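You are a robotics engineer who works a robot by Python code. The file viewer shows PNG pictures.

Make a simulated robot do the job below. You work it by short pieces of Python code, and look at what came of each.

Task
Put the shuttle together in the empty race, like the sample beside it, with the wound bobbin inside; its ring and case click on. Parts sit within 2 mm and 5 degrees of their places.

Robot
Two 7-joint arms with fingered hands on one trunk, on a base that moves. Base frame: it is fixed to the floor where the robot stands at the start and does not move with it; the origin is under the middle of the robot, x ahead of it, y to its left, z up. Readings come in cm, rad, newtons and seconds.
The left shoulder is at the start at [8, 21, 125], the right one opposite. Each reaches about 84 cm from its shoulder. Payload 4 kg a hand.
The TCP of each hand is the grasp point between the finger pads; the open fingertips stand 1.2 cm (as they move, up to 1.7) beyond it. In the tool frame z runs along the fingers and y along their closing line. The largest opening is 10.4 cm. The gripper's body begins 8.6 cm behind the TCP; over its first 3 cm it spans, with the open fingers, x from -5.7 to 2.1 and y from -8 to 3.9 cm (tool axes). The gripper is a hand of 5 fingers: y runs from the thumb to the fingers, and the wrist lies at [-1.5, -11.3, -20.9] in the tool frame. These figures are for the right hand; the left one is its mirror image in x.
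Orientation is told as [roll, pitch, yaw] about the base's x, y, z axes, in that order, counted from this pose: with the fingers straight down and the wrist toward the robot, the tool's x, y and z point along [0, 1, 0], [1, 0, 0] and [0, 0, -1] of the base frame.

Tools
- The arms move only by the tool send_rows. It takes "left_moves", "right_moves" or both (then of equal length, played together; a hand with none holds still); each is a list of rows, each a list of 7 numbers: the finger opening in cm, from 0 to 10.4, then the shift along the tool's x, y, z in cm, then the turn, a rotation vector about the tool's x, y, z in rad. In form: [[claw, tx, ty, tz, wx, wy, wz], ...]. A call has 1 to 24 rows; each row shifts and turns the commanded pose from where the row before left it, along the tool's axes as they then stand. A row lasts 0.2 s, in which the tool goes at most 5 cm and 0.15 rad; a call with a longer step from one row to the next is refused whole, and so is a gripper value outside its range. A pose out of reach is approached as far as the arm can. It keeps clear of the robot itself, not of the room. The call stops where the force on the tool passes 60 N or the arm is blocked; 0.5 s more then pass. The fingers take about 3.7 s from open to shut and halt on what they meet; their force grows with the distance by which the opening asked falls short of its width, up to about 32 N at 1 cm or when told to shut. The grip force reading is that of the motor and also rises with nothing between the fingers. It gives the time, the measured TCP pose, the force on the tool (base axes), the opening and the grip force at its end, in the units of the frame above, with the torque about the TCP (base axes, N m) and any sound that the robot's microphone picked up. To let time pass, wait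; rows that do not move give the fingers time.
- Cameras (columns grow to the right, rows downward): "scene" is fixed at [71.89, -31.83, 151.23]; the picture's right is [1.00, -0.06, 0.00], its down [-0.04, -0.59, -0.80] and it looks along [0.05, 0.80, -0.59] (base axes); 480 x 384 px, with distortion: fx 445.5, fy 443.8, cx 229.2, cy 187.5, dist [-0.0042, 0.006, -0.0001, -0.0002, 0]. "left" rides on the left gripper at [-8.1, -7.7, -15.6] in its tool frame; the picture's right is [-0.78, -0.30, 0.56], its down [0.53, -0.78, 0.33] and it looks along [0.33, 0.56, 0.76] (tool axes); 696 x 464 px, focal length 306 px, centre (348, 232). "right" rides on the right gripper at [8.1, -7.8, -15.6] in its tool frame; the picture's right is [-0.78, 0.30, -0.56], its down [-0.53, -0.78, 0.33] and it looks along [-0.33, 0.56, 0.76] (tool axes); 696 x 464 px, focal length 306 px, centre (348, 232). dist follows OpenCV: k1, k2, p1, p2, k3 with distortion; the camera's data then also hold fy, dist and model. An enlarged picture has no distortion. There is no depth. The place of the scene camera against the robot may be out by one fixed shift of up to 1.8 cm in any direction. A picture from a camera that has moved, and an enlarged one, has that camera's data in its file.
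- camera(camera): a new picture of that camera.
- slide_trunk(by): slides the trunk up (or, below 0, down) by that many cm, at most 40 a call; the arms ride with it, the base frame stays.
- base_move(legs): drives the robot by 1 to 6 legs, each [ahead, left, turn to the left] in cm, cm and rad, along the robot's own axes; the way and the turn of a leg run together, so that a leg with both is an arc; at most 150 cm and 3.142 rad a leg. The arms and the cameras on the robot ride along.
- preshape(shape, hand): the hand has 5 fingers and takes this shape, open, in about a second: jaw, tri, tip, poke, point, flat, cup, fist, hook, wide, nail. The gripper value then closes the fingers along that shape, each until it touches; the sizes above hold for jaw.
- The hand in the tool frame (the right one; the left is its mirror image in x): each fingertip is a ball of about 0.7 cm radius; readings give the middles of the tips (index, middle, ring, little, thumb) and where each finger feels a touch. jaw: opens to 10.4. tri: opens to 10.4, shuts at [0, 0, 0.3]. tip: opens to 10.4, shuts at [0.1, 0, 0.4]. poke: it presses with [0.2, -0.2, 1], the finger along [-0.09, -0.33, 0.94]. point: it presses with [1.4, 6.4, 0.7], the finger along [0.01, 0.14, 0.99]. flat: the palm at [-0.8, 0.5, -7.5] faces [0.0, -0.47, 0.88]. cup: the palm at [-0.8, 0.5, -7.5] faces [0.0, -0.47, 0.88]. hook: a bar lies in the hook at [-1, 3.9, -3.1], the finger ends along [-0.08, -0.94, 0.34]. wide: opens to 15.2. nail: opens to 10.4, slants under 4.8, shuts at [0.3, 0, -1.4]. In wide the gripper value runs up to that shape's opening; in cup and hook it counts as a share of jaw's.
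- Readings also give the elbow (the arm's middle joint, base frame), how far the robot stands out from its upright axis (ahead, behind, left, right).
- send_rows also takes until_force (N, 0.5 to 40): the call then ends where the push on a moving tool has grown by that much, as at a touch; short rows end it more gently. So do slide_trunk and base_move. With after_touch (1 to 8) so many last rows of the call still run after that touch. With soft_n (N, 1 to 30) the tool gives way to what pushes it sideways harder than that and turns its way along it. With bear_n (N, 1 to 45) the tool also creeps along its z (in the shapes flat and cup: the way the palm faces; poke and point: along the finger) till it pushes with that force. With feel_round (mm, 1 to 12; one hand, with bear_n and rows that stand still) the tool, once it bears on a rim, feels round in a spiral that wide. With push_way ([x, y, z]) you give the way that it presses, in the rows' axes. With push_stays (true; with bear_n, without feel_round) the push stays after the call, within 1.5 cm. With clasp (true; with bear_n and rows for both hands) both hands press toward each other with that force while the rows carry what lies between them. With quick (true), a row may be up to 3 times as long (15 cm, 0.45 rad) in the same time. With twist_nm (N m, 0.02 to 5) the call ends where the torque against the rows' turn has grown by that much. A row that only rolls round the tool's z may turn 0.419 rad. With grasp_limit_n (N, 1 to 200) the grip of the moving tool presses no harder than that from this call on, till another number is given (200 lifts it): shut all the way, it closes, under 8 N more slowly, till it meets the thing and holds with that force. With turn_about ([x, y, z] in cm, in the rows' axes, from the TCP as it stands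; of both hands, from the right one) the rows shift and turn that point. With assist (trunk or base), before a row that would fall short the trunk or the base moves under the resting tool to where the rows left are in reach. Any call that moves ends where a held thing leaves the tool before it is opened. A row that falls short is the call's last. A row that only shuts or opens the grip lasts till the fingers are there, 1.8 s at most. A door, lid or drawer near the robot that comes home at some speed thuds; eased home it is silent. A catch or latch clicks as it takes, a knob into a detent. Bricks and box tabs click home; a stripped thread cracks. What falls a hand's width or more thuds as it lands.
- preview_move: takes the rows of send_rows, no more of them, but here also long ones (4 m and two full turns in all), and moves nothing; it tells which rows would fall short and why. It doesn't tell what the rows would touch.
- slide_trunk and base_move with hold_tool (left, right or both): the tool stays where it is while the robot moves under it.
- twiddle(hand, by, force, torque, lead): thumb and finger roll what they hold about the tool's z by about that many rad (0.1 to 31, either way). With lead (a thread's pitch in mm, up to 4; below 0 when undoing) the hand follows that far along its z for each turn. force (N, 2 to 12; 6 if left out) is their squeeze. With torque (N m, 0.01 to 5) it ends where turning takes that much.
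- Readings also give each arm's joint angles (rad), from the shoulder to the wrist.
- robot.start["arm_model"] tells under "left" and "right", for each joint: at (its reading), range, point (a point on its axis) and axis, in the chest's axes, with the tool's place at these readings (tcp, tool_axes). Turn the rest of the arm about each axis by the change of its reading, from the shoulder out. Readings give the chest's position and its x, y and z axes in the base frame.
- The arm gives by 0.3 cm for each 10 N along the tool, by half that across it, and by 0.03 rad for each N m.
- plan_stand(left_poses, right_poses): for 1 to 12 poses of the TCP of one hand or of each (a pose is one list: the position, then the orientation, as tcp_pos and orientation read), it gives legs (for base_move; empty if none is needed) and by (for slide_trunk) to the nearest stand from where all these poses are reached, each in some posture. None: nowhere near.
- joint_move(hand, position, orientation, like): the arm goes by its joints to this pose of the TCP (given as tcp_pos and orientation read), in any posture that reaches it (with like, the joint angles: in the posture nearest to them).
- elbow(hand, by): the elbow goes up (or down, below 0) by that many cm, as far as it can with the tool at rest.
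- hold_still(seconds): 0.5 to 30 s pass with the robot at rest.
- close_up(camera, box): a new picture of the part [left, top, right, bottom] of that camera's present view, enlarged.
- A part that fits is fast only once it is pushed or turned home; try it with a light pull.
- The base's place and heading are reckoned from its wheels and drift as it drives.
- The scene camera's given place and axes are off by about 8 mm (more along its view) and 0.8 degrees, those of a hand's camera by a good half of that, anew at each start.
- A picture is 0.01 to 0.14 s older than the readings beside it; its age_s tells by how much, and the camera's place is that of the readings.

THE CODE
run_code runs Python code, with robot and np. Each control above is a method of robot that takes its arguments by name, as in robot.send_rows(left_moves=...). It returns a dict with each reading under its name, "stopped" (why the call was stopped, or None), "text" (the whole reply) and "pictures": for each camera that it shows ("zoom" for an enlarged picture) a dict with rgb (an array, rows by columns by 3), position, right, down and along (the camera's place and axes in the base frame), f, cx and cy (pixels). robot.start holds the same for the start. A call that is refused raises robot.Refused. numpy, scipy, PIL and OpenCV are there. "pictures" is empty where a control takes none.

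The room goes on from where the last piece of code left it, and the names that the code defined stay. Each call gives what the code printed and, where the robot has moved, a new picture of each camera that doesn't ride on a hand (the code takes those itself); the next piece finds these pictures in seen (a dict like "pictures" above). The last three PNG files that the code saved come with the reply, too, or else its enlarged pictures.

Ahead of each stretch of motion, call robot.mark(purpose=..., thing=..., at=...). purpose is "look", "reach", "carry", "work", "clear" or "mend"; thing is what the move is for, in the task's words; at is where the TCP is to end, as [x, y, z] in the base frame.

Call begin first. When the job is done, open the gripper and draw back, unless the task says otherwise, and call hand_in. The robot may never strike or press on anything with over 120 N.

Request:
begin()

```text
The code runs in /workdir/runs/start0.
time: 0.0
left_tcp_pos: [41.58, 41.86, 116.07]
left_orientation: [-0.002, 0.002, 0.001]
left_wrist_force: [-0.2, -0.4, 0.7]
left_wrist_torque: [-0.02, -0.02, 0.0]
left_finger_gap: 10.38
left_grasp_force: 0.0
left_shape: jaw
left_fingertips: [[-0.64, 5.77, 0.28], [1.12, 5.9, 0.41], [2.86, 6.0, -0.03], [4.23, 5.66, -1.93], [0.08, -5.85, 0.19]]
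left_joint angles: [1.185, 1.112, -0.468, 1.826, 1.031, -2.014, 0.019]
left_elbow: [17.29, 45.32, 110.08]
right_tcp_pos: [49.2, 3.34, 107.51]
right_orientation: [-0.003, 0.002, 0.0]
right_wrist_force: [0.7, 0.0, 0.7]
right_wrist_torque: [0.0, 0.04, 0.02]
right_finger_gap: 10.38
right_grasp_force: 0.1
right_shape: jaw
right_fingertips: [[0.57, 5.79, 0.14], [-1.1, 5.98, 0.41], [-2.84, 5.97, 0.0], [-4.25, 5.68, -1.99], [-0.09, -5.96, 0.2]]
right_joint angles: [-0.188, 0.956, -0.648, 1.665, 0.106, -1.984, 0.806]
right_elbow: [31.4, -17.74, 106.24]
trunk travel left (down, up): [-62.5, 21.5]
robot x, y, heading: [-0.38, -0.16, -0.0]
stands out: [56.9, 27.0, 52.5, 28.4]
chest position: [0.24, 0.29, 125.05]
chest axes: [[1.0, 0.0, -0.0024], [0.0, 1.0, -0.0015], [0.0024, 0.0015, 1.0]]
at 0 s; pictures: scene
```

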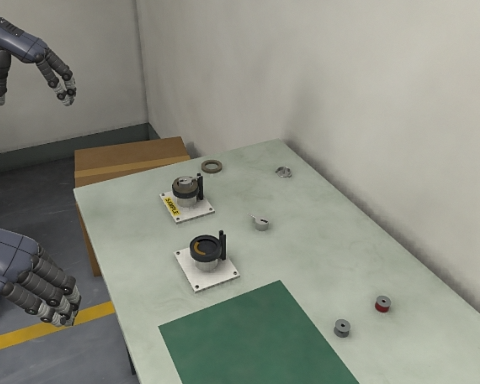

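```python
from PIL import Image
import json
print(robot.start.keys())
print(robot.start['text'])
print(robot.start['arm_model'])
def sv(p,name):
    Image.fromarray(np.asarray(p['rgb']).astype('uint8')).save(name)
Z={}
for n,b in dict(sample=[150,155,230,225],race=[168,220,248,295],parts=[195,150,305,240]).items():
    r=robot.close_up(camera='scene',box=b)
    p=r['pictures']['zoom']; Z[n]=p
    print(n,{k:(v if k!='rgb' else v.shape) for k,v in p.items()})
    sv(p,n+'.png')
```

```text
dict_keys(['stopped', 'text', 'time', 'left_tcp_pos', 'left_orientation', 'left_wrist_force', 'left_wrist_torque', 'left_finger_gap', 'left_grasp_force', 'left_shape', 'left_fingertips', 'left_joint angles', 'left_elbow', 'right_tcp_pos', 'right_orientation', 'right_wrist_force', 'right_wrist_torque', 'right_finger_gap', 'right_grasp_force', 'right_shape', 'right_fingertips', 'right_joint angles', 'right_elbow', 'trunk travel left (down, up)', 'robot x, y, heading', 'stands out', 'chest position', 'chest axes', 'pictures', 'arm_model'])
time: 0.0
left_tcp_pos: [41.58, 41.86, 116.07]
left_orientation: [-0.002, 0.002, 0.001]
left_wrist_force: [-0.2, -0.4, 0.7]
left_wrist_torque: [-0.02, -0.02, 0.0]
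left_finger_gap: 10.38
left_grasp_force: 0.0
left_shape: jaw
left_fingertips: [[-0.64, 5.77, 0.28], [1.12, 5.9, 0.41], [2.86, 6.0, -0.03], [4.23, 5.66, -1.93], [0.08, -5.85, 0.19]]
left_joint angles: [1.185, 1.112, -0.468, 1.826, 1.031, -2.014, 0.019]
left_elbow: [17.29, 45.32, 110.08]
right_tcp_pos: [49.2, 3.34, 107.51]
right_orientation: [-0.003, 0.002, 0.0]
right_wrist_force: [0.7, 0.0, 0.7]
right_wrist_torque: [0.0, 0.04, 0.02]
right_finger_gap: 10.38
right_grasp_force: 0.1
right_shape: jaw
right_fingertips: [[0.57, 5.79, 0.14], [-1.1, 5.98, 0.41], [-2.84, 5.97, 0.0], [-4.25, 5.68, -1.99], [-0.09, -5.96, 0.2]]
right_joint angles: [-0.188, 0.956, -0.648, 1.665, 0.106, -1.984, 0.806]
right_elbow: [31.4, -17.74, 106.24]
trunk travel left (down, up): [-62.5, 21.5]
robot x, y, heading: [-0.38, -0.16, -0.0]
stands out: [56.9, 27.0, 52.5, 28.4]
chest position: [0.24, 0.29, 125.05]
chest axes: [[1.0, 0.0, -0.0024], [0.0, 1.0, -0.0015], [0.0024, 0.0015, 1.0]]
{'left': {'at': [1.18543, 1.11177, -0.46705, 1.82509, 1.03184, -2.01394, 0.0199], 'range': [[-1.8675, 1.8675], [-1.15192, 2.16421], [-2.56563, 2.56563], [0.03491, 2.56563], [-2.86234, 2.86234], [-2.00713, 2.00713], [-3.00197, 3.00197]], 'point': [[7.68, 20.81, 7.06], [7.7, 20.82, 0.06], [10.74, 28.3, -3.91], [16.71, 45.37, -14.78], [20.2, 43.47, -5.81], [29.6, 43.08, 12.29], [33.83, 43.09, 6.71]], 'axis': [[-0.0024, -0.0015, 1.0], [0.9267, -0.3759, 0.0017], [-0.3381, -0.8314, 0.441], [0.7534, -0.5199, -0.4026], [-0.4608, 0.0192, -0.8873], [-0.0158, -0.9998, -0.0135], [-0.6041, -0.0012, 0.7969]], 'slides': [False, False, False, False, False, False, False], 'tcp': [41.0, 41.61, -8.6], 'tool_axes': [[-0.0001, 1.0, 0.0014], [1.0, 0.0001, 0.0029], [0.0029, 0.0014, -1.0]]}, 'right': {'at': [-0.1885, 0.95557, -0.64717, 1.66435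, 0.10629, -1.98426, 0.80704], 'range': [[-1.8675, 1.8675], [-1.15192, 2.16421], [-2.56563, 2.56563], [0.03491, 2.56563], [-2.86234, 2.86234], [-2.00713, 2.00713], [-3.00197, 3.00197]], 'point': [[7.68, -21.19, 7.0], [7.7, -21.18, 0.0], [14.93, -19.8, -5.18], [31.13, -17.92, -18.56], [31.97, -12.02, -10.77], [37.3, 1.45, 3.59], [41.54, 1.46, -1.98]], 'axis': [[0.0024, 0.0015, -1.0], [0.1873, -0.9823, -0.001], [0.8036, 0.1538, -0.5749], [0.4901, -0.7192, 0.4926], [0.2612, 0.6603, 0.7042], [0.5755, -0.6922, 0.4356], [0.6048, 0.0017, -0.7964]], 'slides': [False, False, False, False, False, False, False], 'tcp': [48.73, 2.99, -17.29], 'tool_axes': [[-0.0004, 1.0, 0.0018], [1.0, 0.0004, 0.0037], [0.0037, 0.0018, -1.0]]}}
sample {'position': array([ 71.89, -31.83, 151.23]), 'right': array([ 0.9982, -0.0604,  0.    ]), 'down': array([-0.0358, -0.5923, -0.8049]), 'along': array([ 0.0486,  0.8035, -0.5934]), 'f': 2435.8, 'cx': 454.0, 'cy': 178.1, 'age_s': 0.04, 'rgb': (384, 480, 3)}
race {'position': array([ 71.89, -31.83, 151.23]), 'right': array([ 0.9982, -0.0604,  0.    ]), 'down': array([-0.0358, -0.5923, -0.8049]), 'along': array([ 0.0486,  0.8035, -0.5934]), 'f': 2269.8, 'cx': 348.1, 'cy': -166.2, 'age_s': 0.04, 'rgb': (384, 480, 3)}
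parts {'position': array([ 71.89, -31.83, 151.23]), 'right': array([ 0.9982, -0.0604,  0.    ]), 'down': array([-0.0358, -0.5923, -0.8049]), 'along': array([ 0.0486,  0.8035, -0.5934]), 'f': 1893.2, 'cx': 151.5, 'cy': 159.9, 'age_s': 0.04, 'rgb': (384, 480, 3)}
at 0 s; pictures: sample.png, race.png, parts.png
```

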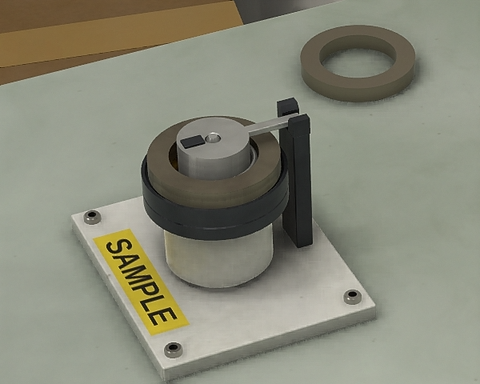

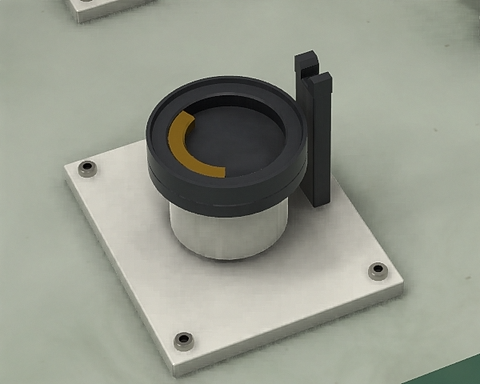

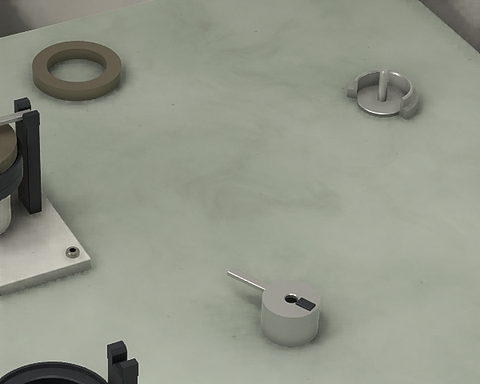

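```python
def up(p,name,s=2):
    im=Image.fromarray(np.asarray(p['rgb']).astype('uint8'))
    im.resize((im.width*s,im.height*s),Image.BICUBIC).save(name)
for n,b in dict(hook=[264,157,304,189],case=[240,206,280,238],bobs=[322,280,402,344]).items():
    r=robot.close_up(camera='scene',box=b)
    p=r['pictures']['zoom']; Z[n]=p
    print(n,{k:(v if k!='rgb' else v.shape) for k,v in p.items()})
    up(p,n+'.png')
```

```text
hook {'position': array([ 71.89, -31.83, 151.23]), 'right': array([ 0.9982, -0.0604,  0.    ]), 'down': array([-0.0358, -0.5923, -0.8049]), 'along': array([ 0.0486,  0.8035, -0.5934]), 'f': 5317.9, 'cx': -414.0, 'cy': 365.8, 'age_s': 0.04, 'rgb': (384, 480, 3)}
case {'position': array([ 71.89, -31.83, 151.23]), 'right': array([ 0.9982, -0.0604,  0.    ]), 'down': array([-0.0358, -0.5923, -0.8049]), 'along': array([ 0.0486,  0.8035, -0.5934]), 'f': 5331.8, 'cx': -128.5, 'cy': -222.8, 'age_s': 0.04, 'rgb': (384, 480, 3)}
bobs {'position': array([ 71.89, -31.83, 151.23]), 'right': array([ 0.9982, -0.0604,  0.    ]), 'down': array([-0.0358, -0.5923, -0.8049]), 'along': array([ 0.0486,  0.8035, -0.5934]), 'f': 2659.0, 'cx': -553.5, 'cy': -554.5, 'age_s': 0.04, 'rgb': (384, 480, 3)}
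at 0 s; pictures: hook.png, case.png, bobs.png
```

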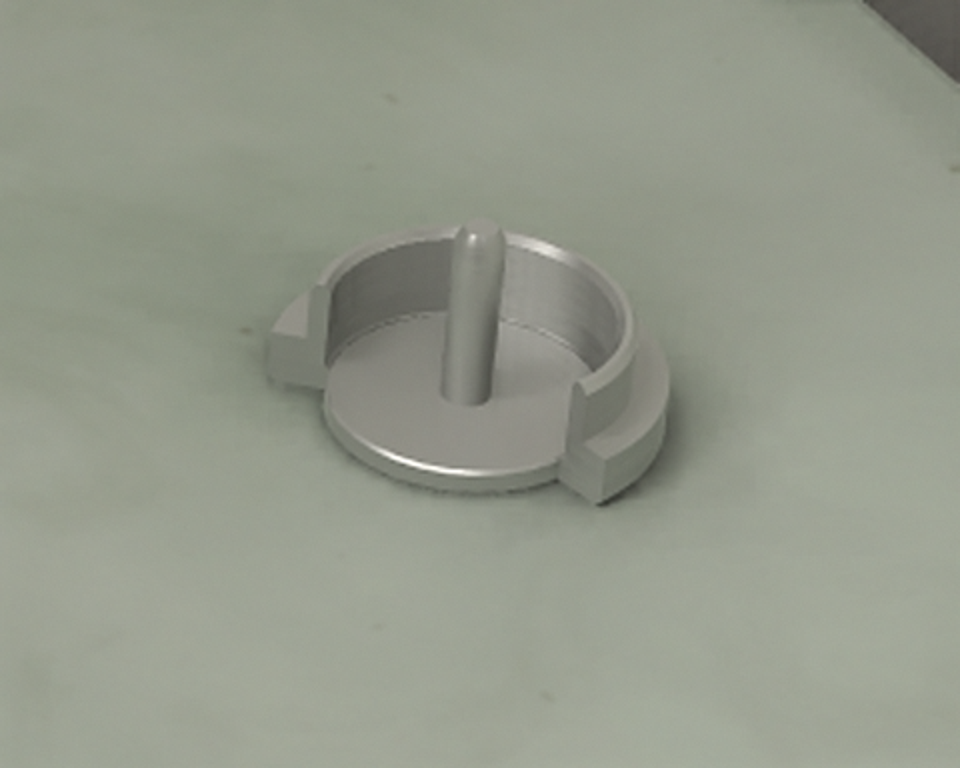

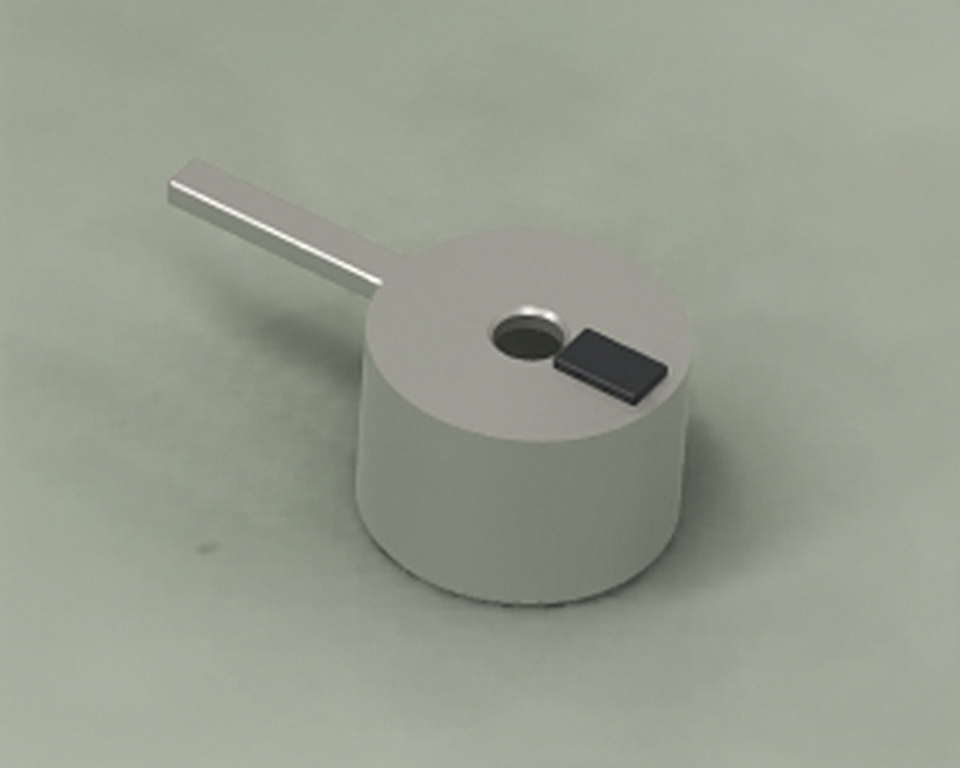

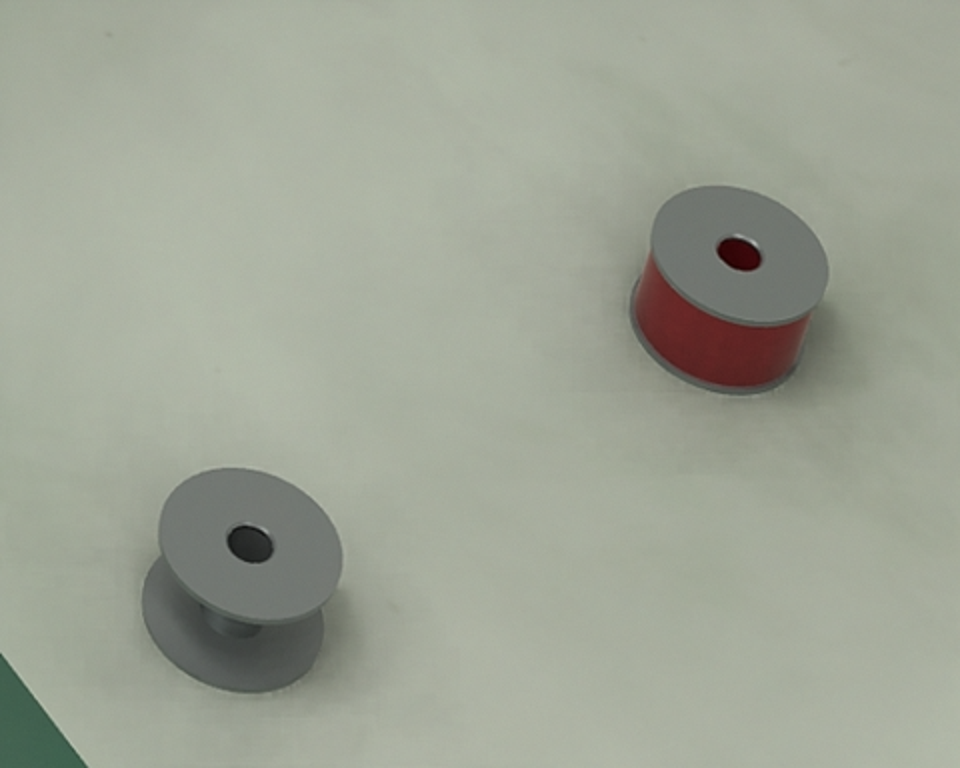

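```python
for n,b in dict(sample2=[165,168,215,208],race2=[183,226,238,270]).items():
    r=robot.close_up(camera='scene',box=b)
    p=r['pictures']['zoom']; Z[n]=p
    print(n,{k:(v if k!='rgb' else v.shape) for k,v in p.items()})
    up(p,n+'.png')
L0=robot.camera(camera='left')['pictures']['left']; R0=robot.camera(camera='right')['pictures']['right']
for p in (L0,R0): print({k:(v if k!='rgb' else v.shape) for k,v in p.items()})
Image.fromarray(np.vstack([L0['rgb'],R0['rgb']])).save('hands.png')
S0=robot.start['pictures']['scene']
print({k:(v if k!='rgb' else v.shape) for k,v in S0.items()})
```

```text
sample2 {'position': array([ 71.89, -31.83, 151.23]), 'right': array([ 0.9982, -0.0604,  0.    ]), 'down': array([-0.0358, -0.5923, -0.8049]), 'along': array([ 0.0486,  0.8035, -0.5934]), 'f': 4267.8, 'cx': 615.4, 'cy': 187.0, 'age_s': 0.04, 'rgb': (384, 480, 3)}
race2 {'position': array([ 71.89, -31.83, 151.23]), 'right': array([ 0.9982, -0.0604,  0.    ]), 'down': array([-0.0358, -0.5923, -0.8049]), 'along': array([ 0.0486,  0.8035, -0.5934]), 'f': 3869.4, 'cx': 402.3, 'cy': -335.9, 'age_s': 0.04, 'rgb': (384, 480, 3)}
{'position': array([ 33.76,  33.85, 131.65]), 'right': array([-0.299 , -0.7759, -0.5556]), 'down': array([-0.7766,  0.5361, -0.3308]), 'along': array([ 0.5546,  0.3325, -0.7628]), 'f': 305.6, 'cx': 348.0, 'cy': 232.0, 'age_s': 0.03, 'rgb': (464, 696, 3)}
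{'position': array([ 41.48,  11.51, 123.11]), 'right': array([ 0.2975, -0.7747,  0.558 ]), 'down': array([-0.7756, -0.537 , -0.3319]), 'along': array([ 0.5567, -0.334 , -0.7605]), 'f': 305.6, 'cx': 348.0, 'cy': 232.0, 'age_s': 0.034, 'rgb': (464, 696, 3)}
{'position': array([ 71.89, -31.83, 151.23]), 'right': array([ 0.9982, -0.0604,  0.    ]), 'down': array([-0.0358, -0.5923, -0.8049]), 'along': array([ 0.0486,  0.8035, -0.5934]), 'f': 445.5, 'cx': 229.2, 'cy': 187.5, 'fy': 443.8, 'dist': array([-0.0042,  0.006 , -0.0001, -0.0002,  0.    ]), 'model': 'radial', 'age_s': 0.04, 'rgb': (384, 480, 3)}
at 0 s; pictures: sample2.png, race2.png, hands.png
```

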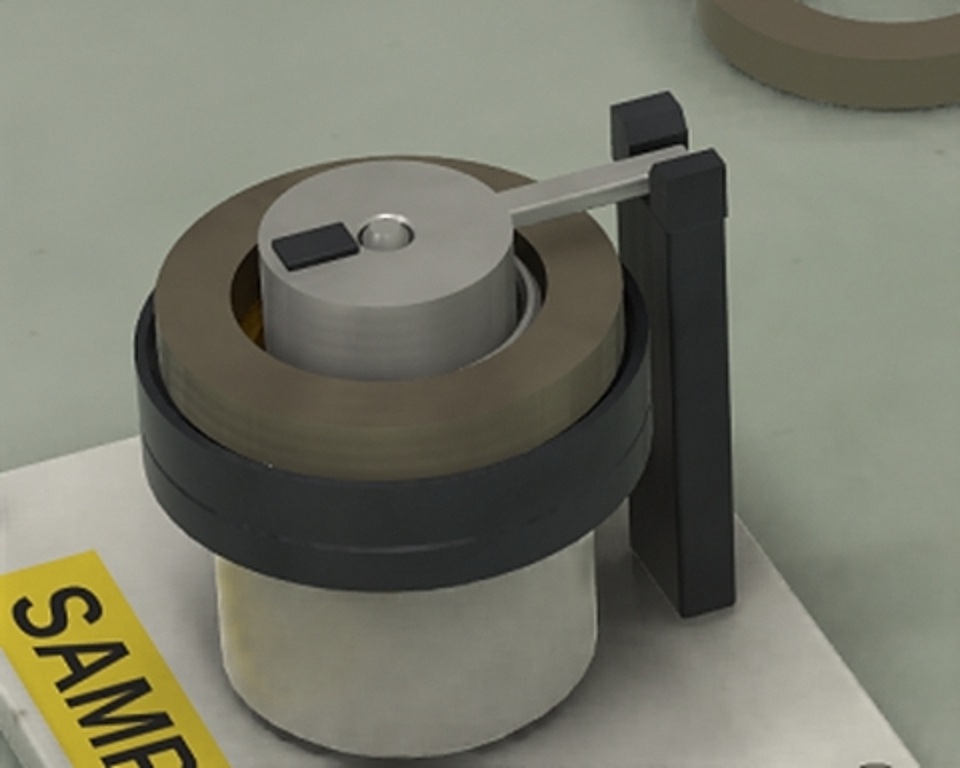

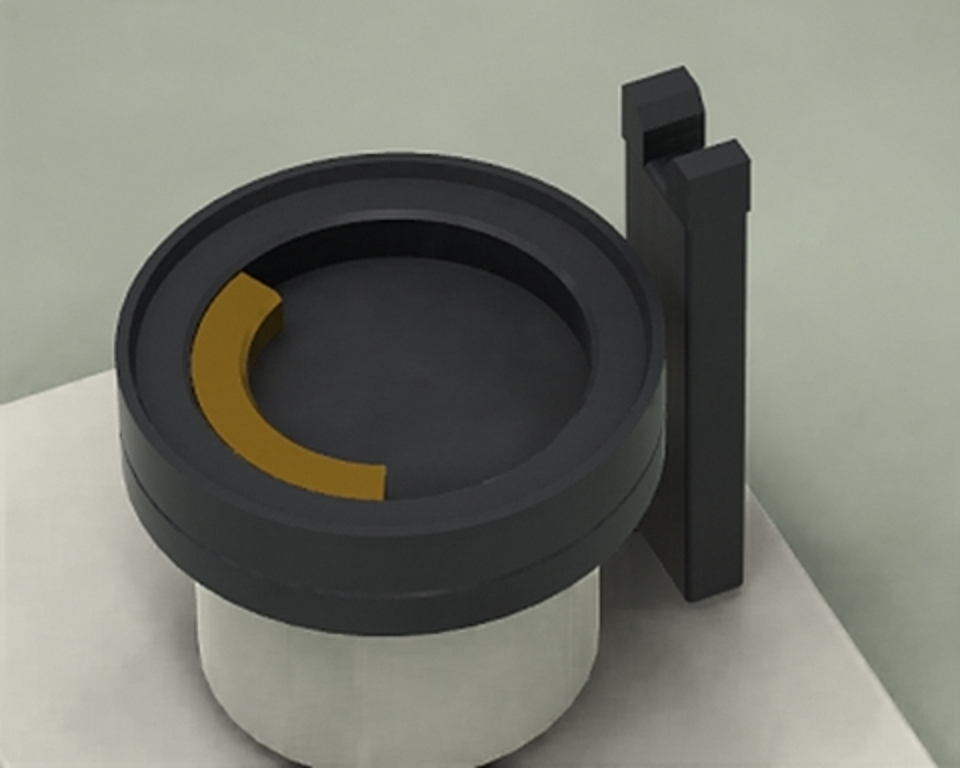

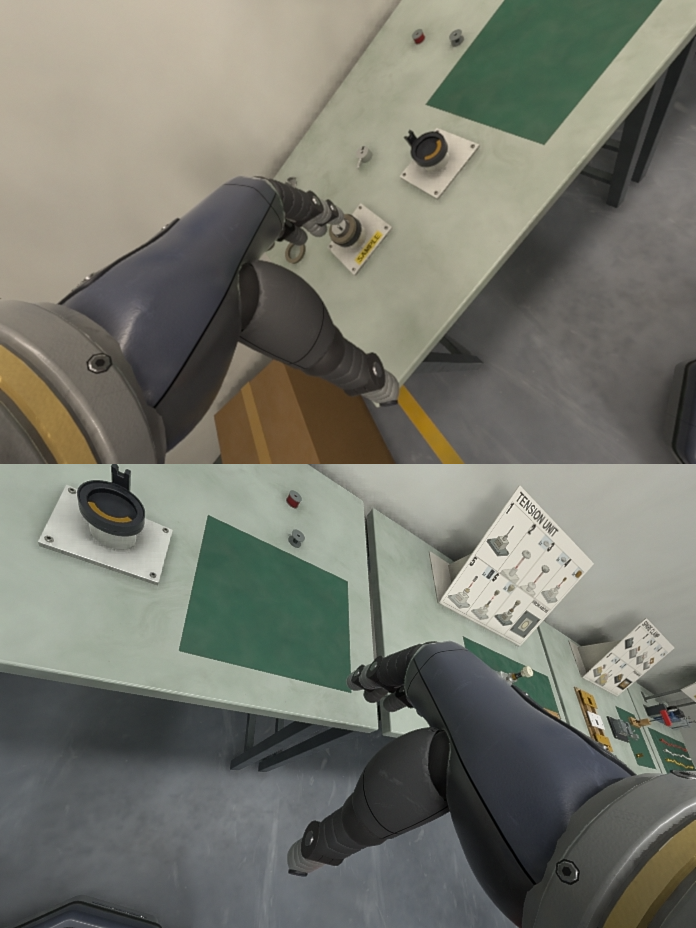

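```python
def zoom(cam,box,name=None,s=1):
    r=robot.close_up(camera=cam,box=[int(v) for v in box]); p=r['pictures']['zoom']
    if name:
        Z[name]=p; up(p,name+'.png',s)
    return p
p=zoom('left',[385,115,505,205],'Lrace',2); print(p['rgb'].shape,p['f'],p['cx'],p['cy'])
p=zoom('right',[20,0,200,125],'Rrace',2); print(p['rgb'].shape,p['f'],p['cx'],p['cy'])
p=zoom('left',[270,165,420,280],'Lsample',2); print(p['rgb'].shape,p['f'],p['cx'],p['cy'])
```

```text
(464, 696, 3) 1575.6 -152.1 603.2
(464, 696, 3) 1134.5 1231.5 861.2
(464, 696, 3) 1233.1 360.1 270.3
at 0 s; pictures: Lrace.png, Rrace.png, Lsample.png
```

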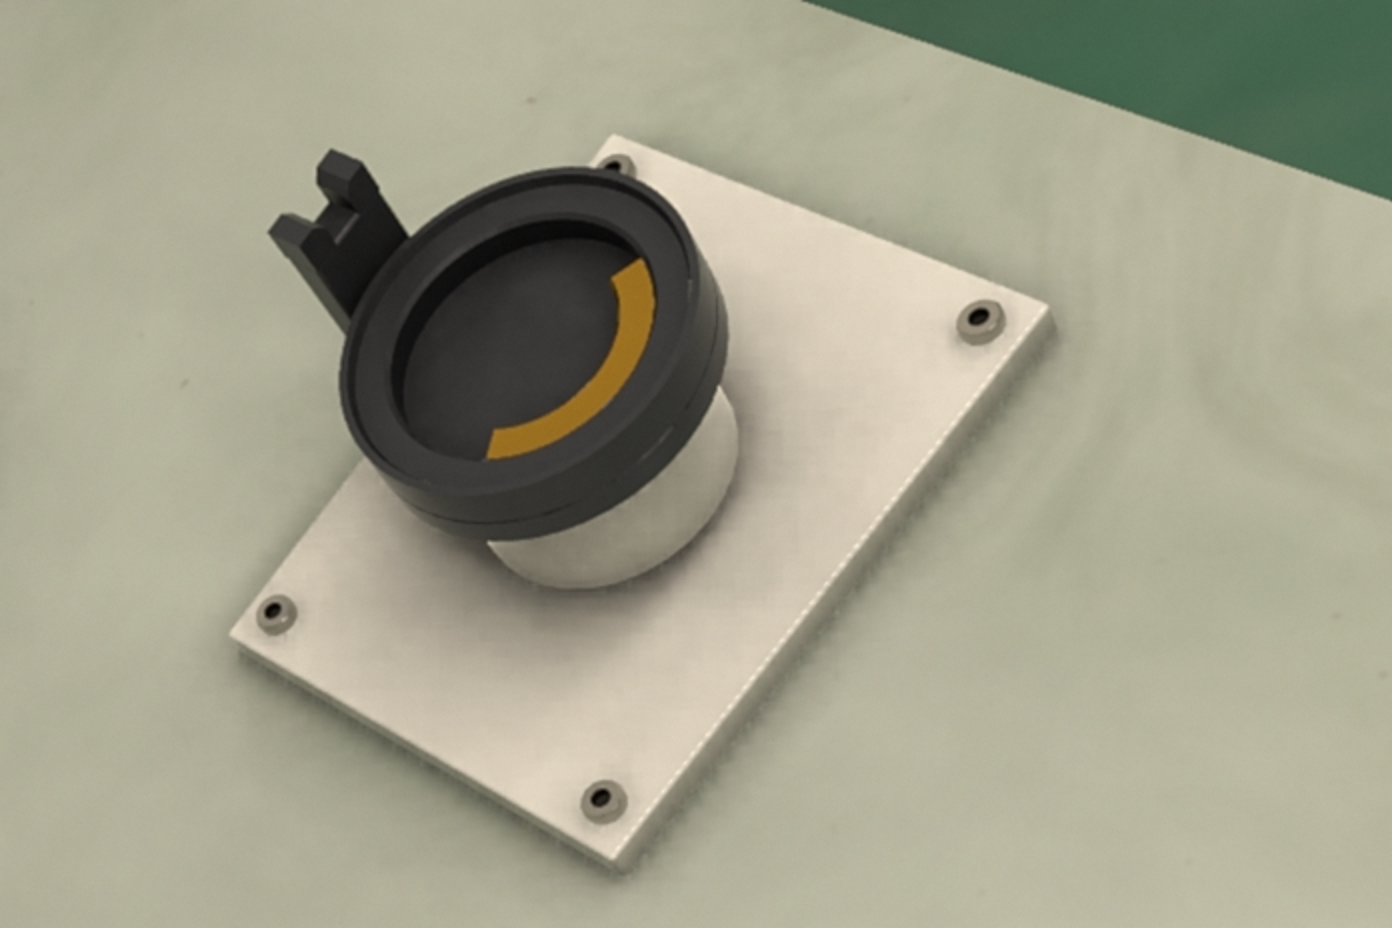

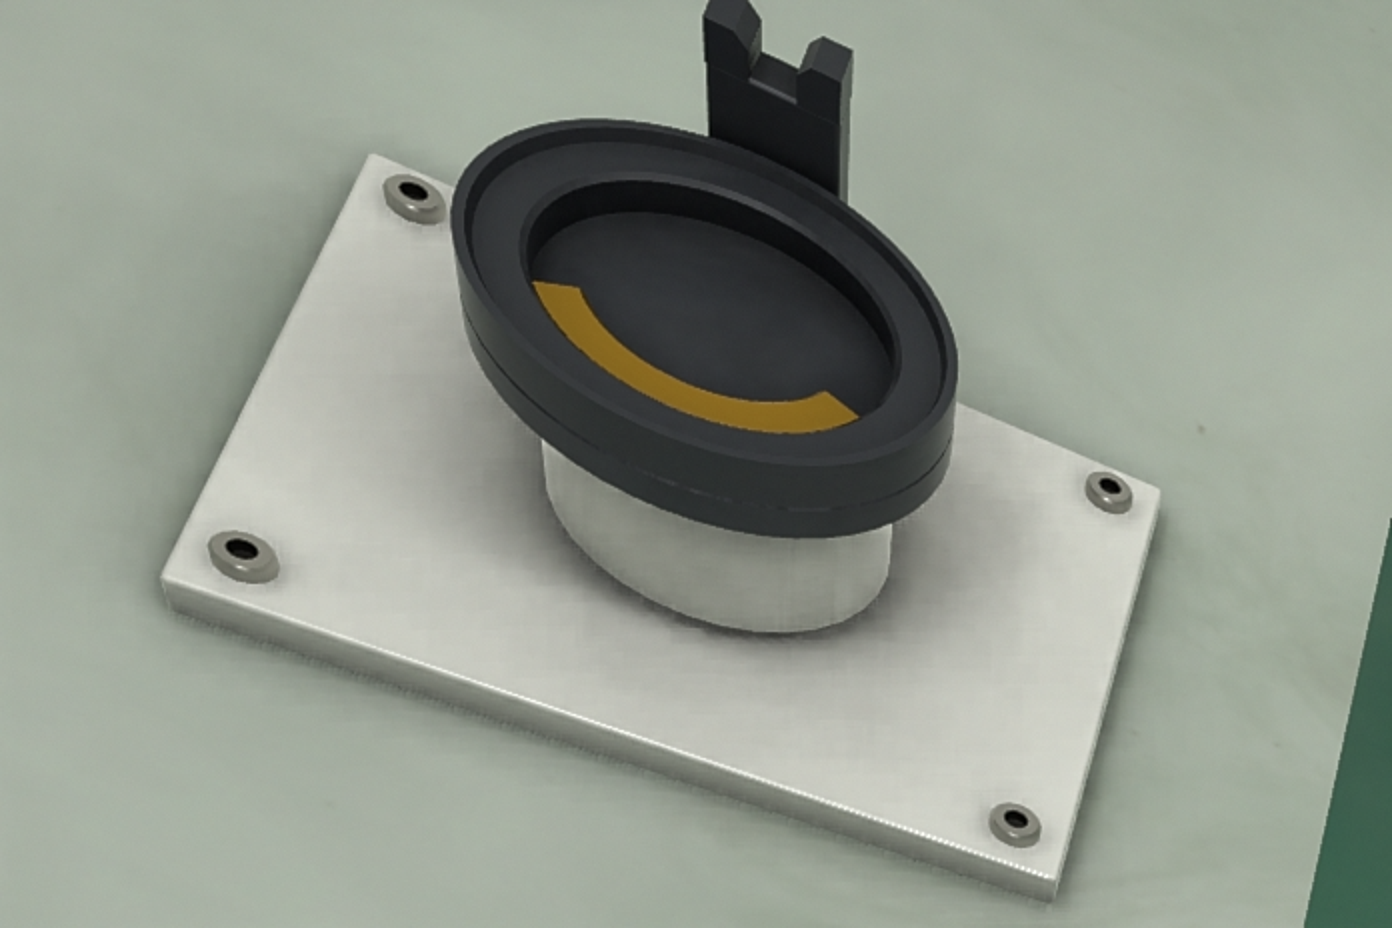

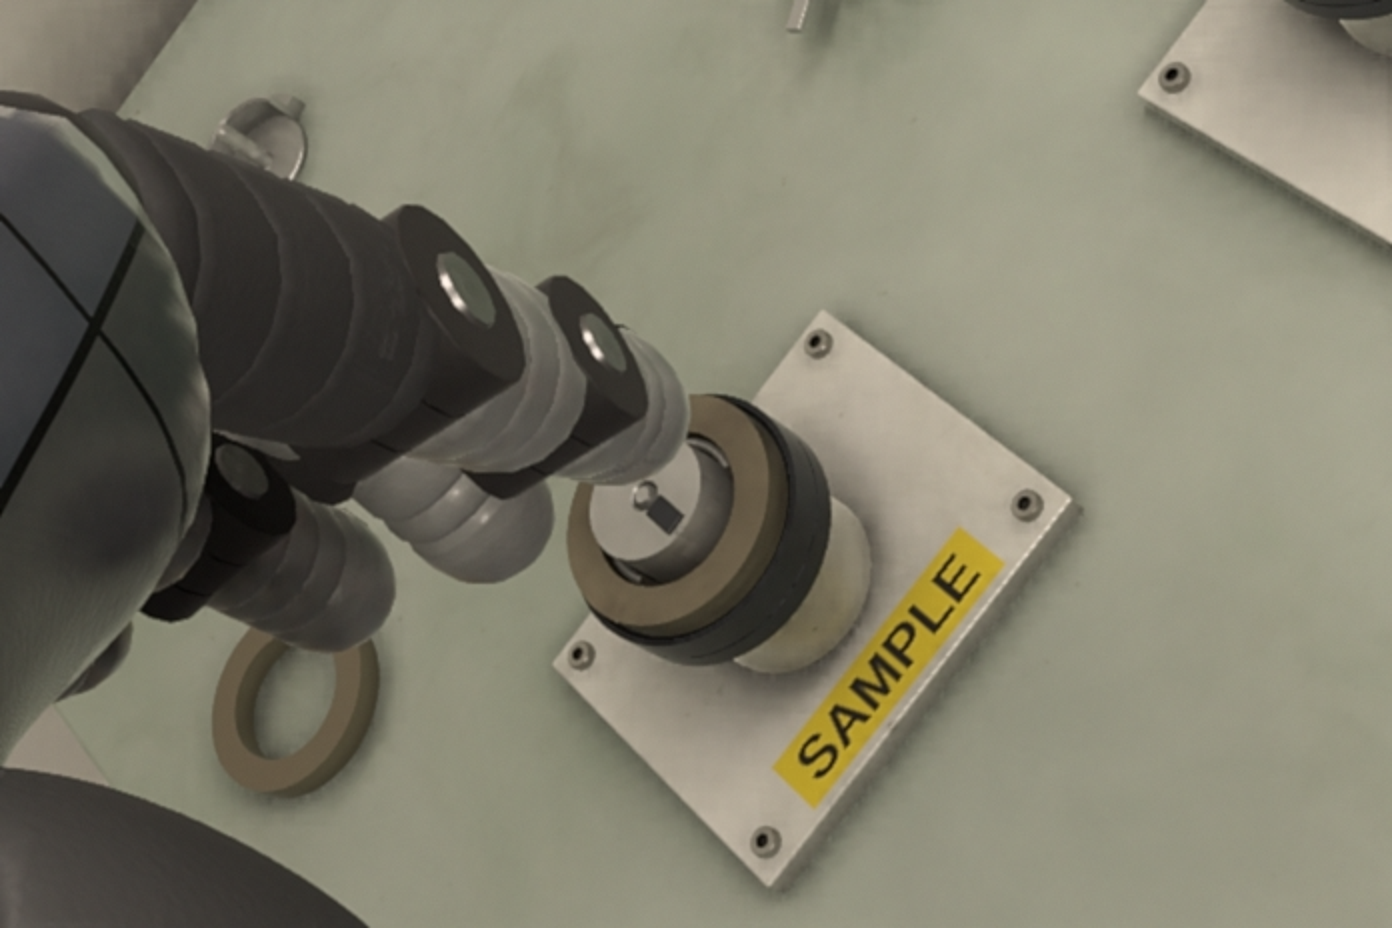

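```python
from scipy.spatial.transform import Rotation as Rot
from scipy.optimize import least_squares
np.set_printoptions(precision=3,suppress=True,linewidth=150)
def ray(p,uv,s=1):
    u,v=uv[0]/s,uv[1]/s
    d=np.array(p['right'])*(u-p['cx'])/p['f']+np.array(p['down'])*(v-p['cy'])/p.get('fy',p['f'])+np.array(p['along'])
    return np.array(p['position'],float),d/np.linalg.norm(d)
def proj(p,X,s=1):
    d=np.asarray(X,float)-np.array(p['position'])
    z=d@np.array(p['along'])
    return np.stack([(d@np.array(p['right']))/z*p['f']+p['cx'],(d@np.array(p['down']))/z*p.get('fy',p['f'])+p['cy']],-1)*s
def tri(rays):
    A=np.zeros((3,3));b=np.zeros(3)
    for o,d in rays:
        M=np.eye(3)-np.outer(d,d);A+=M;b+=M@o
    X=np.linalg.solve(A,b)
    return X,[round(float(np.linalg.norm(np.cross(X-o,d))),2) for o,d in rays]
def onz(p,uv,z,s=1):
    o,d=ray(p,uv,s);return o+d*(z-o[2])/d[2]
obs={
'sA':[('Lrace',(600,798),2),('Rrace',(240,548),2),('race',(87,166),1)],
'sB':[('Lrace',(979,317),2),('Rrace',(1015,819),2),('race',(183.5,339),1)],
'sC':[('Lrace',(613,166),2),('Rrace',(1108,486),2),('race',(378,269),1)],
'sD':[('Lrace',(272,611),2),('Rrace',(413,190),2)],
'pA':[('Lrace',(615,861),2),('Rrace',(162,577),2),('race',(64,165),1)],
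'pB':[('Lrace',(1048,306),2),('Rrace',(1055,880),2),('race',(173,366),1)],
'pC':[('Lrace',(614,134),2),('Rrace',(1160,490),2),('race',(404,281),1)],
'pD':[('Lrace',(230,634),2),('Rrace',(371,153),2)],
'd1o':[('Lrace',(486,460),2),('Rrace',(532,281),2),('race2',(243,272),2)],
'd1i':[('Lrace',(494,429),2),('Rrace',(580,288),2),('race2',(282,298),2)],
'd2i':[('Lrace',(611,278),2),('Rrace',(826,391),2),('race2',(386,465),2)],
'd2o':[('Lrace',(642,258),2),('Rrace',(859,418),2),('race2',(385,501),2)],
'tA':[('Lsample',(763,841),2),('sample',(92,215),1)],
'tB':[('Lsample',(1025,503),2),('sample',(173,348),1)],
'tC':[('Lsample',(815,342),2),('sample',(352,295),1)],
}
for k,v in obs.items():
    rs=[ray(Z[n],uv,s) for n,uv,s in v]
    print(k,*tri(rs),' LR:',*tri(rs[:2]))
p=zoom('left',[400,15,475,65],'Lbob',2)
p=zoom('right',[235,15,355,95],'Rbob',2)
p=zoom('left',[335,135,395,175],'Lcase',2)
```

```text
sA [64.871 36.171 83.812] [0.16, 0.35, 0.51]  LR: [64.819 36.05  83.531] [0.09, 0.09]
sB [68.836 26.746 83.692] [0.18, 0.31, 0.49]  LR: [68.769 26.6   83.456] [0.06, 0.06]
sC [76.531 29.904 83.653] [0.23, 0.31, 0.5]  LR: [76.2   29.719 83.715] [0.09, 0.09]
sD [72.378 39.191 83.634] [0.08, 0.08]  LR: [72.378 39.191 83.634] [0.08, 0.08]
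pA [63.863 36.549 83.517] [0.2, 0.35, 0.54]  LR: [63.817 36.428 83.196] [0.06, 0.06]
pB [68.438 25.755 83.356] [0.16, 0.31, 0.46]  LR: [68.426 25.619 83.06 ] [0.06, 0.06]
pC [77.535 29.509 83.291] [0.25, 0.3, 0.52]  LR: [77.249 29.326 83.291] [0.06, 0.06]
pD [72.704 40.113 83.392] [0.09, 0.09]  LR: [72.704 40.113 83.392] [0.09, 0.09]
d1o [69.034 34.598 88.119] [0.23, 0.34, 0.57]  LR: [68.908 34.429 87.918] [0.06, 0.06]
d1i [69.493 34.217 88.075] [0.22, 0.33, 0.54]  LR: [69.339 34.045 87.924] [0.07, 0.07]
d2i [70.652 31.331 88.116] [0.23, 0.34, 0.56]  LR: [70.536 31.164 87.909] [0.06, 0.06]
d2o [70.62  30.771 88.102] [0.24, 0.34, 0.57]  LR: [70.472 30.595 87.927] [0.06, 0.06]
tA [60.615 56.544 84.269] [0.36, 0.36]  LR: [60.615 56.544 84.269] [0.36, 0.36]
tB [64.555 47.222 84.124] [0.35, 0.35]  LR: [64.555 47.222 84.124] [0.35, 0.35]
tC [72.228 50.425 84.007] [0.35, 0.35]  LR: [72.228 50.425 84.007] [0.35, 0.35]
at 0 s; pictures: Lbob.png, Rbob.png, Lcase.png
```

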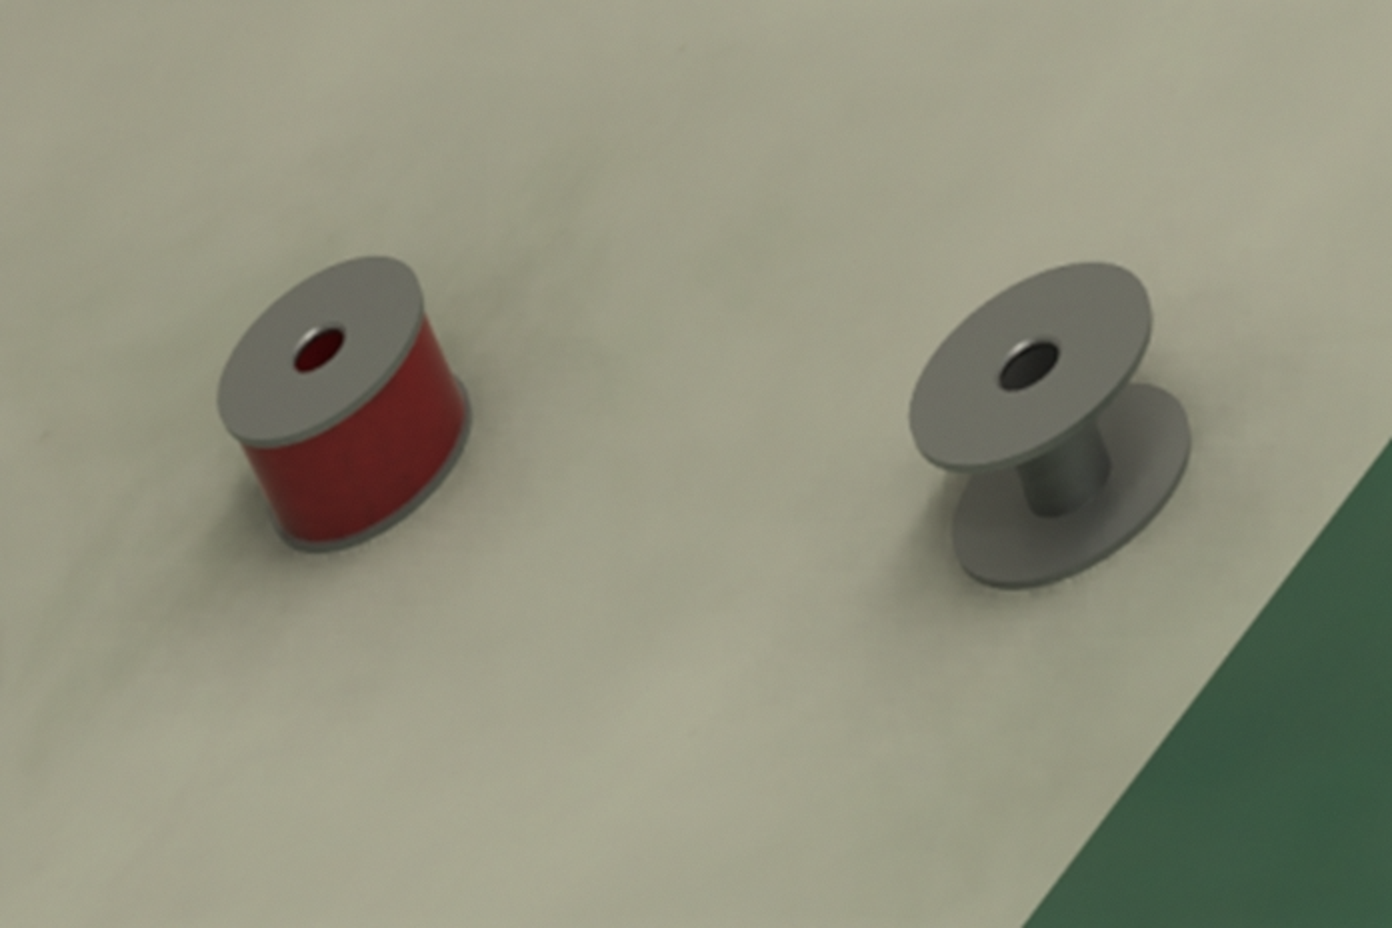

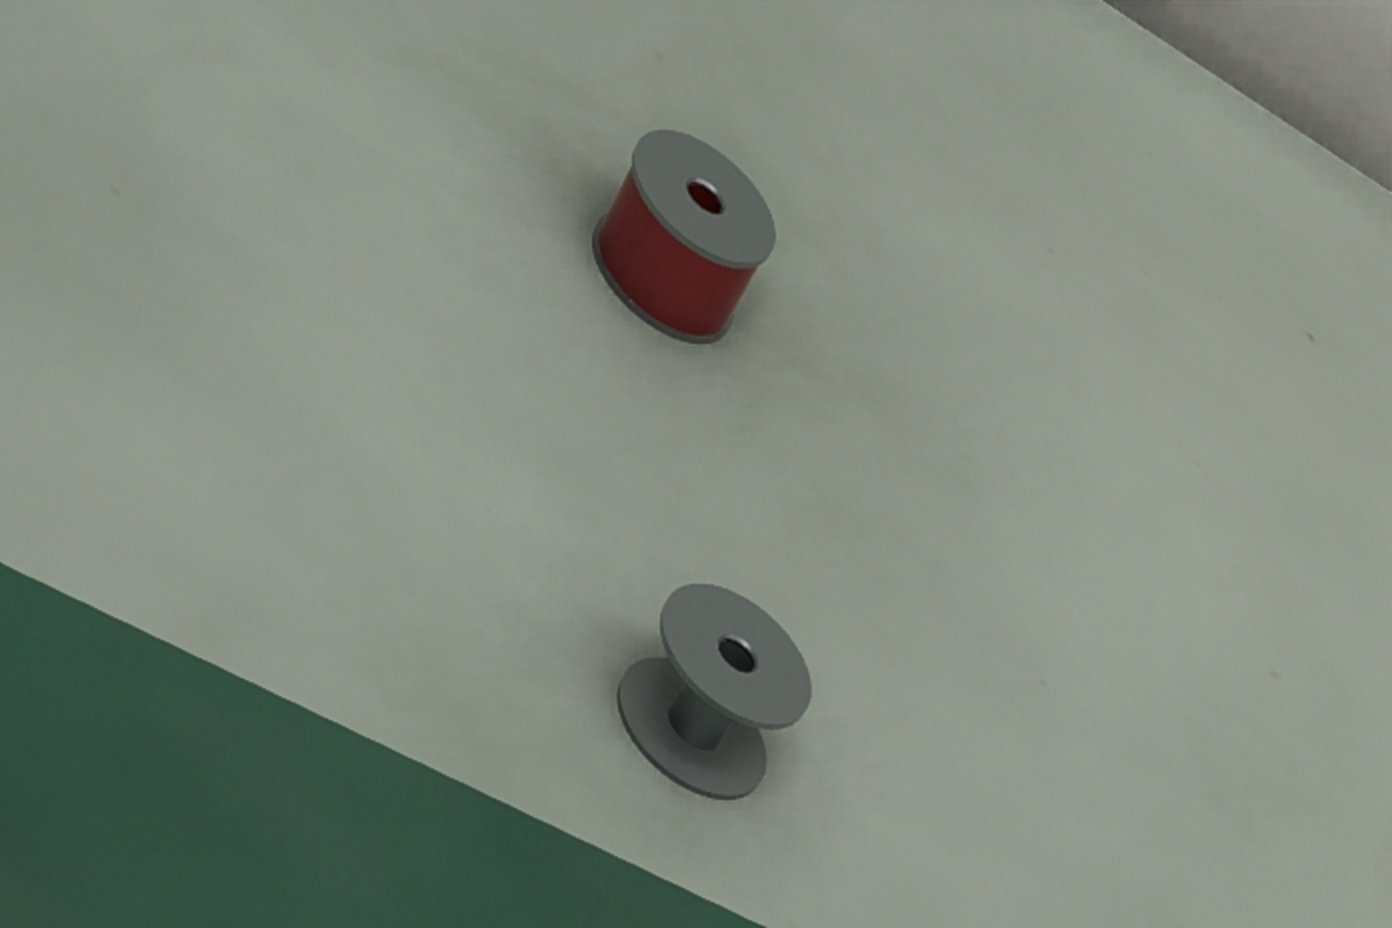

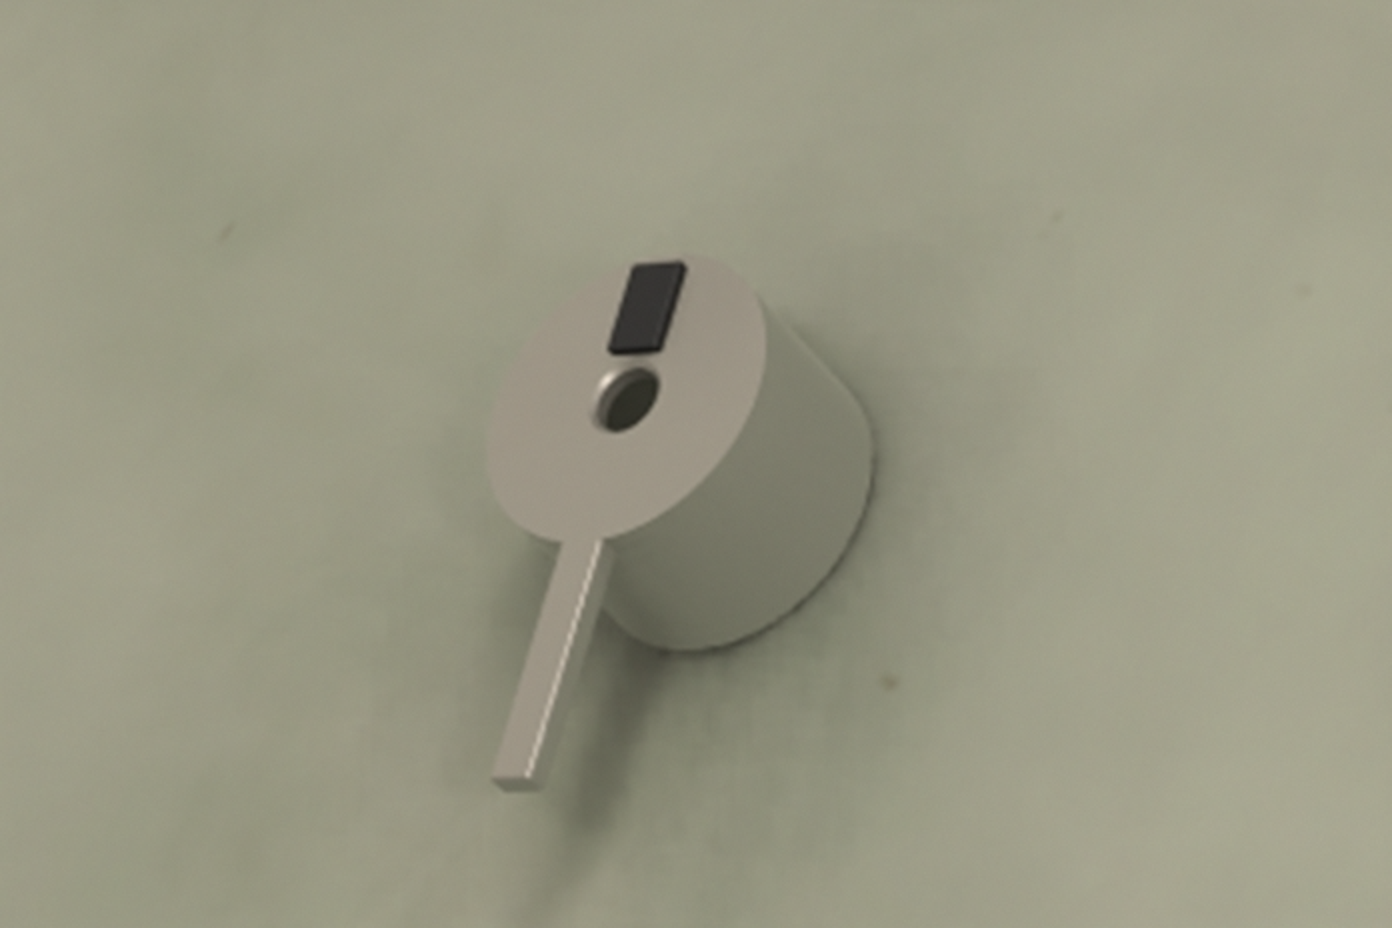

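```python
obs.update({
'bw':[('Lbob',(319,348),2),('Rbob',(705,196),2),('bobs',(739,252),2)],
'be':[('Lbob',(1029,364),2),('Rbob',(737,653),2),('bobs',(250,542),2)],
'ch':[('Lcase',(626,397),2),('case',(529,333),2)],
'cf1':[('Lcase',(529,778),2),('case',(169,181),2)],
'cf2':[('Lcase',(492,779),2),('case',(193,158),2)],
'speck':[('Lcase',(888,682),2),('case',(207,548),2)],
'speck2':[('Lbob',(682,48),2),('Rbob',(1049,250),2)],
'speck3':[('Lrace',(531,100),2),('Rrace',(1201,429),2),('race',(434,129),1)],
'spin':[('Lsample',(645,494),2),('sample2',(386,231),2)],
})
obs.pop('speck2')
def camof(n): return 'left' if n[0]=='L' else 'right' if n[0]=='R' else 'scene'
def corr(p,c):
    # c: 3 shift (camera axes), 3 rotvec (camera axes)
    M=np.stack([p['right'],p['down'],p['along']],1)
    U,_,Vt=np.linalg.svd(M);M=U@Vt
    M2=M@Rot.from_rotvec(c[3:6]).as_matrix()
    q=dict(p);q['position']=np.array(p['position'])+M@c[:3];q['right'],q['down'],q['along']=M2.T
    return q
names=list(obs)
X0=np.array([tri([ray(Z[n],uv,s) for n,uv,s in obs[k]])[0] for k in names])
groups=[['sA','sB','sC','sD','tA','tB','tC'],['pA','pB','pC','pD'],['d1o','d1i','d2i','d2o'],['bw','be'],['ch','cf1','cf2'],['speck','speck3']]
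cams=['left','right','scene']
def res(x):
    C=x[:18].reshape(3,6);X=x[18:].reshape(-1,3);r=[]
    for i,k in enumerate(names):
        for n,uv,s in obs[k]:
            q=corr(Z[n],C[cams.index(camof(n))])
            r+=list((proj(q,X[i],s)-uv)/s/q['f']/0.0005)
    for g in groups:
        z=np.array([X[names.index(k),2] for k in g]); r+=list((z-z.mean())/0.02)
    for j,(sp,sr) in enumerate([(0.3,0.005),(0.3,0.005),(1.0,0.008)]):
        r+=list(C[j,:3]/sp)+list(C[j,3:]/sr)
    return np.array(r)
sol=least_squares(res,np.r_[np.zeros(18),X0.ravel()])
CC=dict(zip(cams,sol.x[:18].reshape(3,6)));XX=dict(zip(names,sol.x[18:].reshape(-1,3)))
print(sol.cost,CC)
for k in names: print(k,XX[k])
for a,b in [('sA','sB'),('sB','sC'),('pA','pB'),('pB','pC'),('tA','tB'),('tB','tC')]:
    d=XX[b]-XX[a];print(a,b,np.linalg.norm(d),np.degrees(np.arctan2(d[1],d[0])))
```

```text
6322.699066108925 {'left': array([ 0.188, -0.422, -0.178,  0.   , -0.009, -0.001]), 'right': array([-0.324, -0.177, -0.2  ,  0.01 , -0.   ,  0.011]), 'scene': array([-1.151,  1.715,  1.432,  0.019,  0.   , -0.004])}
sA [64.431 35.957 85.217]
sB [68.23  26.76  85.176]
sC [75.683 29.863 85.206]
sD [71.916 39.109 85.238]
pA [63.495 36.353 84.846]
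pB [67.883 25.809 84.795]
pC [76.693 29.48  84.824]
pD [72.342 40.095 84.867]
d1o [68.439 34.396 89.408]
d1i [68.864 34.024 89.402]
d2i [70.012 31.21  89.399]
d2o [69.965 30.663 89.396]
tA [60.251 55.96  85.246]
tB [64.075 46.74  85.231]
tC [71.527 49.878 85.233]
bw [102.314  20.883  85.696]
be [93.407 16.102 85.653]
ch [82.723 44.092 86.247]
cf1 [79.6   46.481 86.248]
cf2 [79.868 46.8   86.25 ]
speck [78.926 43.122 85.639]
speck3 [77.779 30.044 86.021]
spin [65.801 52.758 91.535]
sA sB 9.950324686713962 -67.55458597513322
sB sC 8.072933348127128 22.605908523937053
pA pB 11.421092149522249 -67.40267238316622
pB pC 9.544328950465324 22.624083761786977
tA tB 9.981135159081145 -67.47278358118353
tB tC 8.085814166487848 22.83276268232601
at 0 s; pictures: none, as the robot has not moved
```

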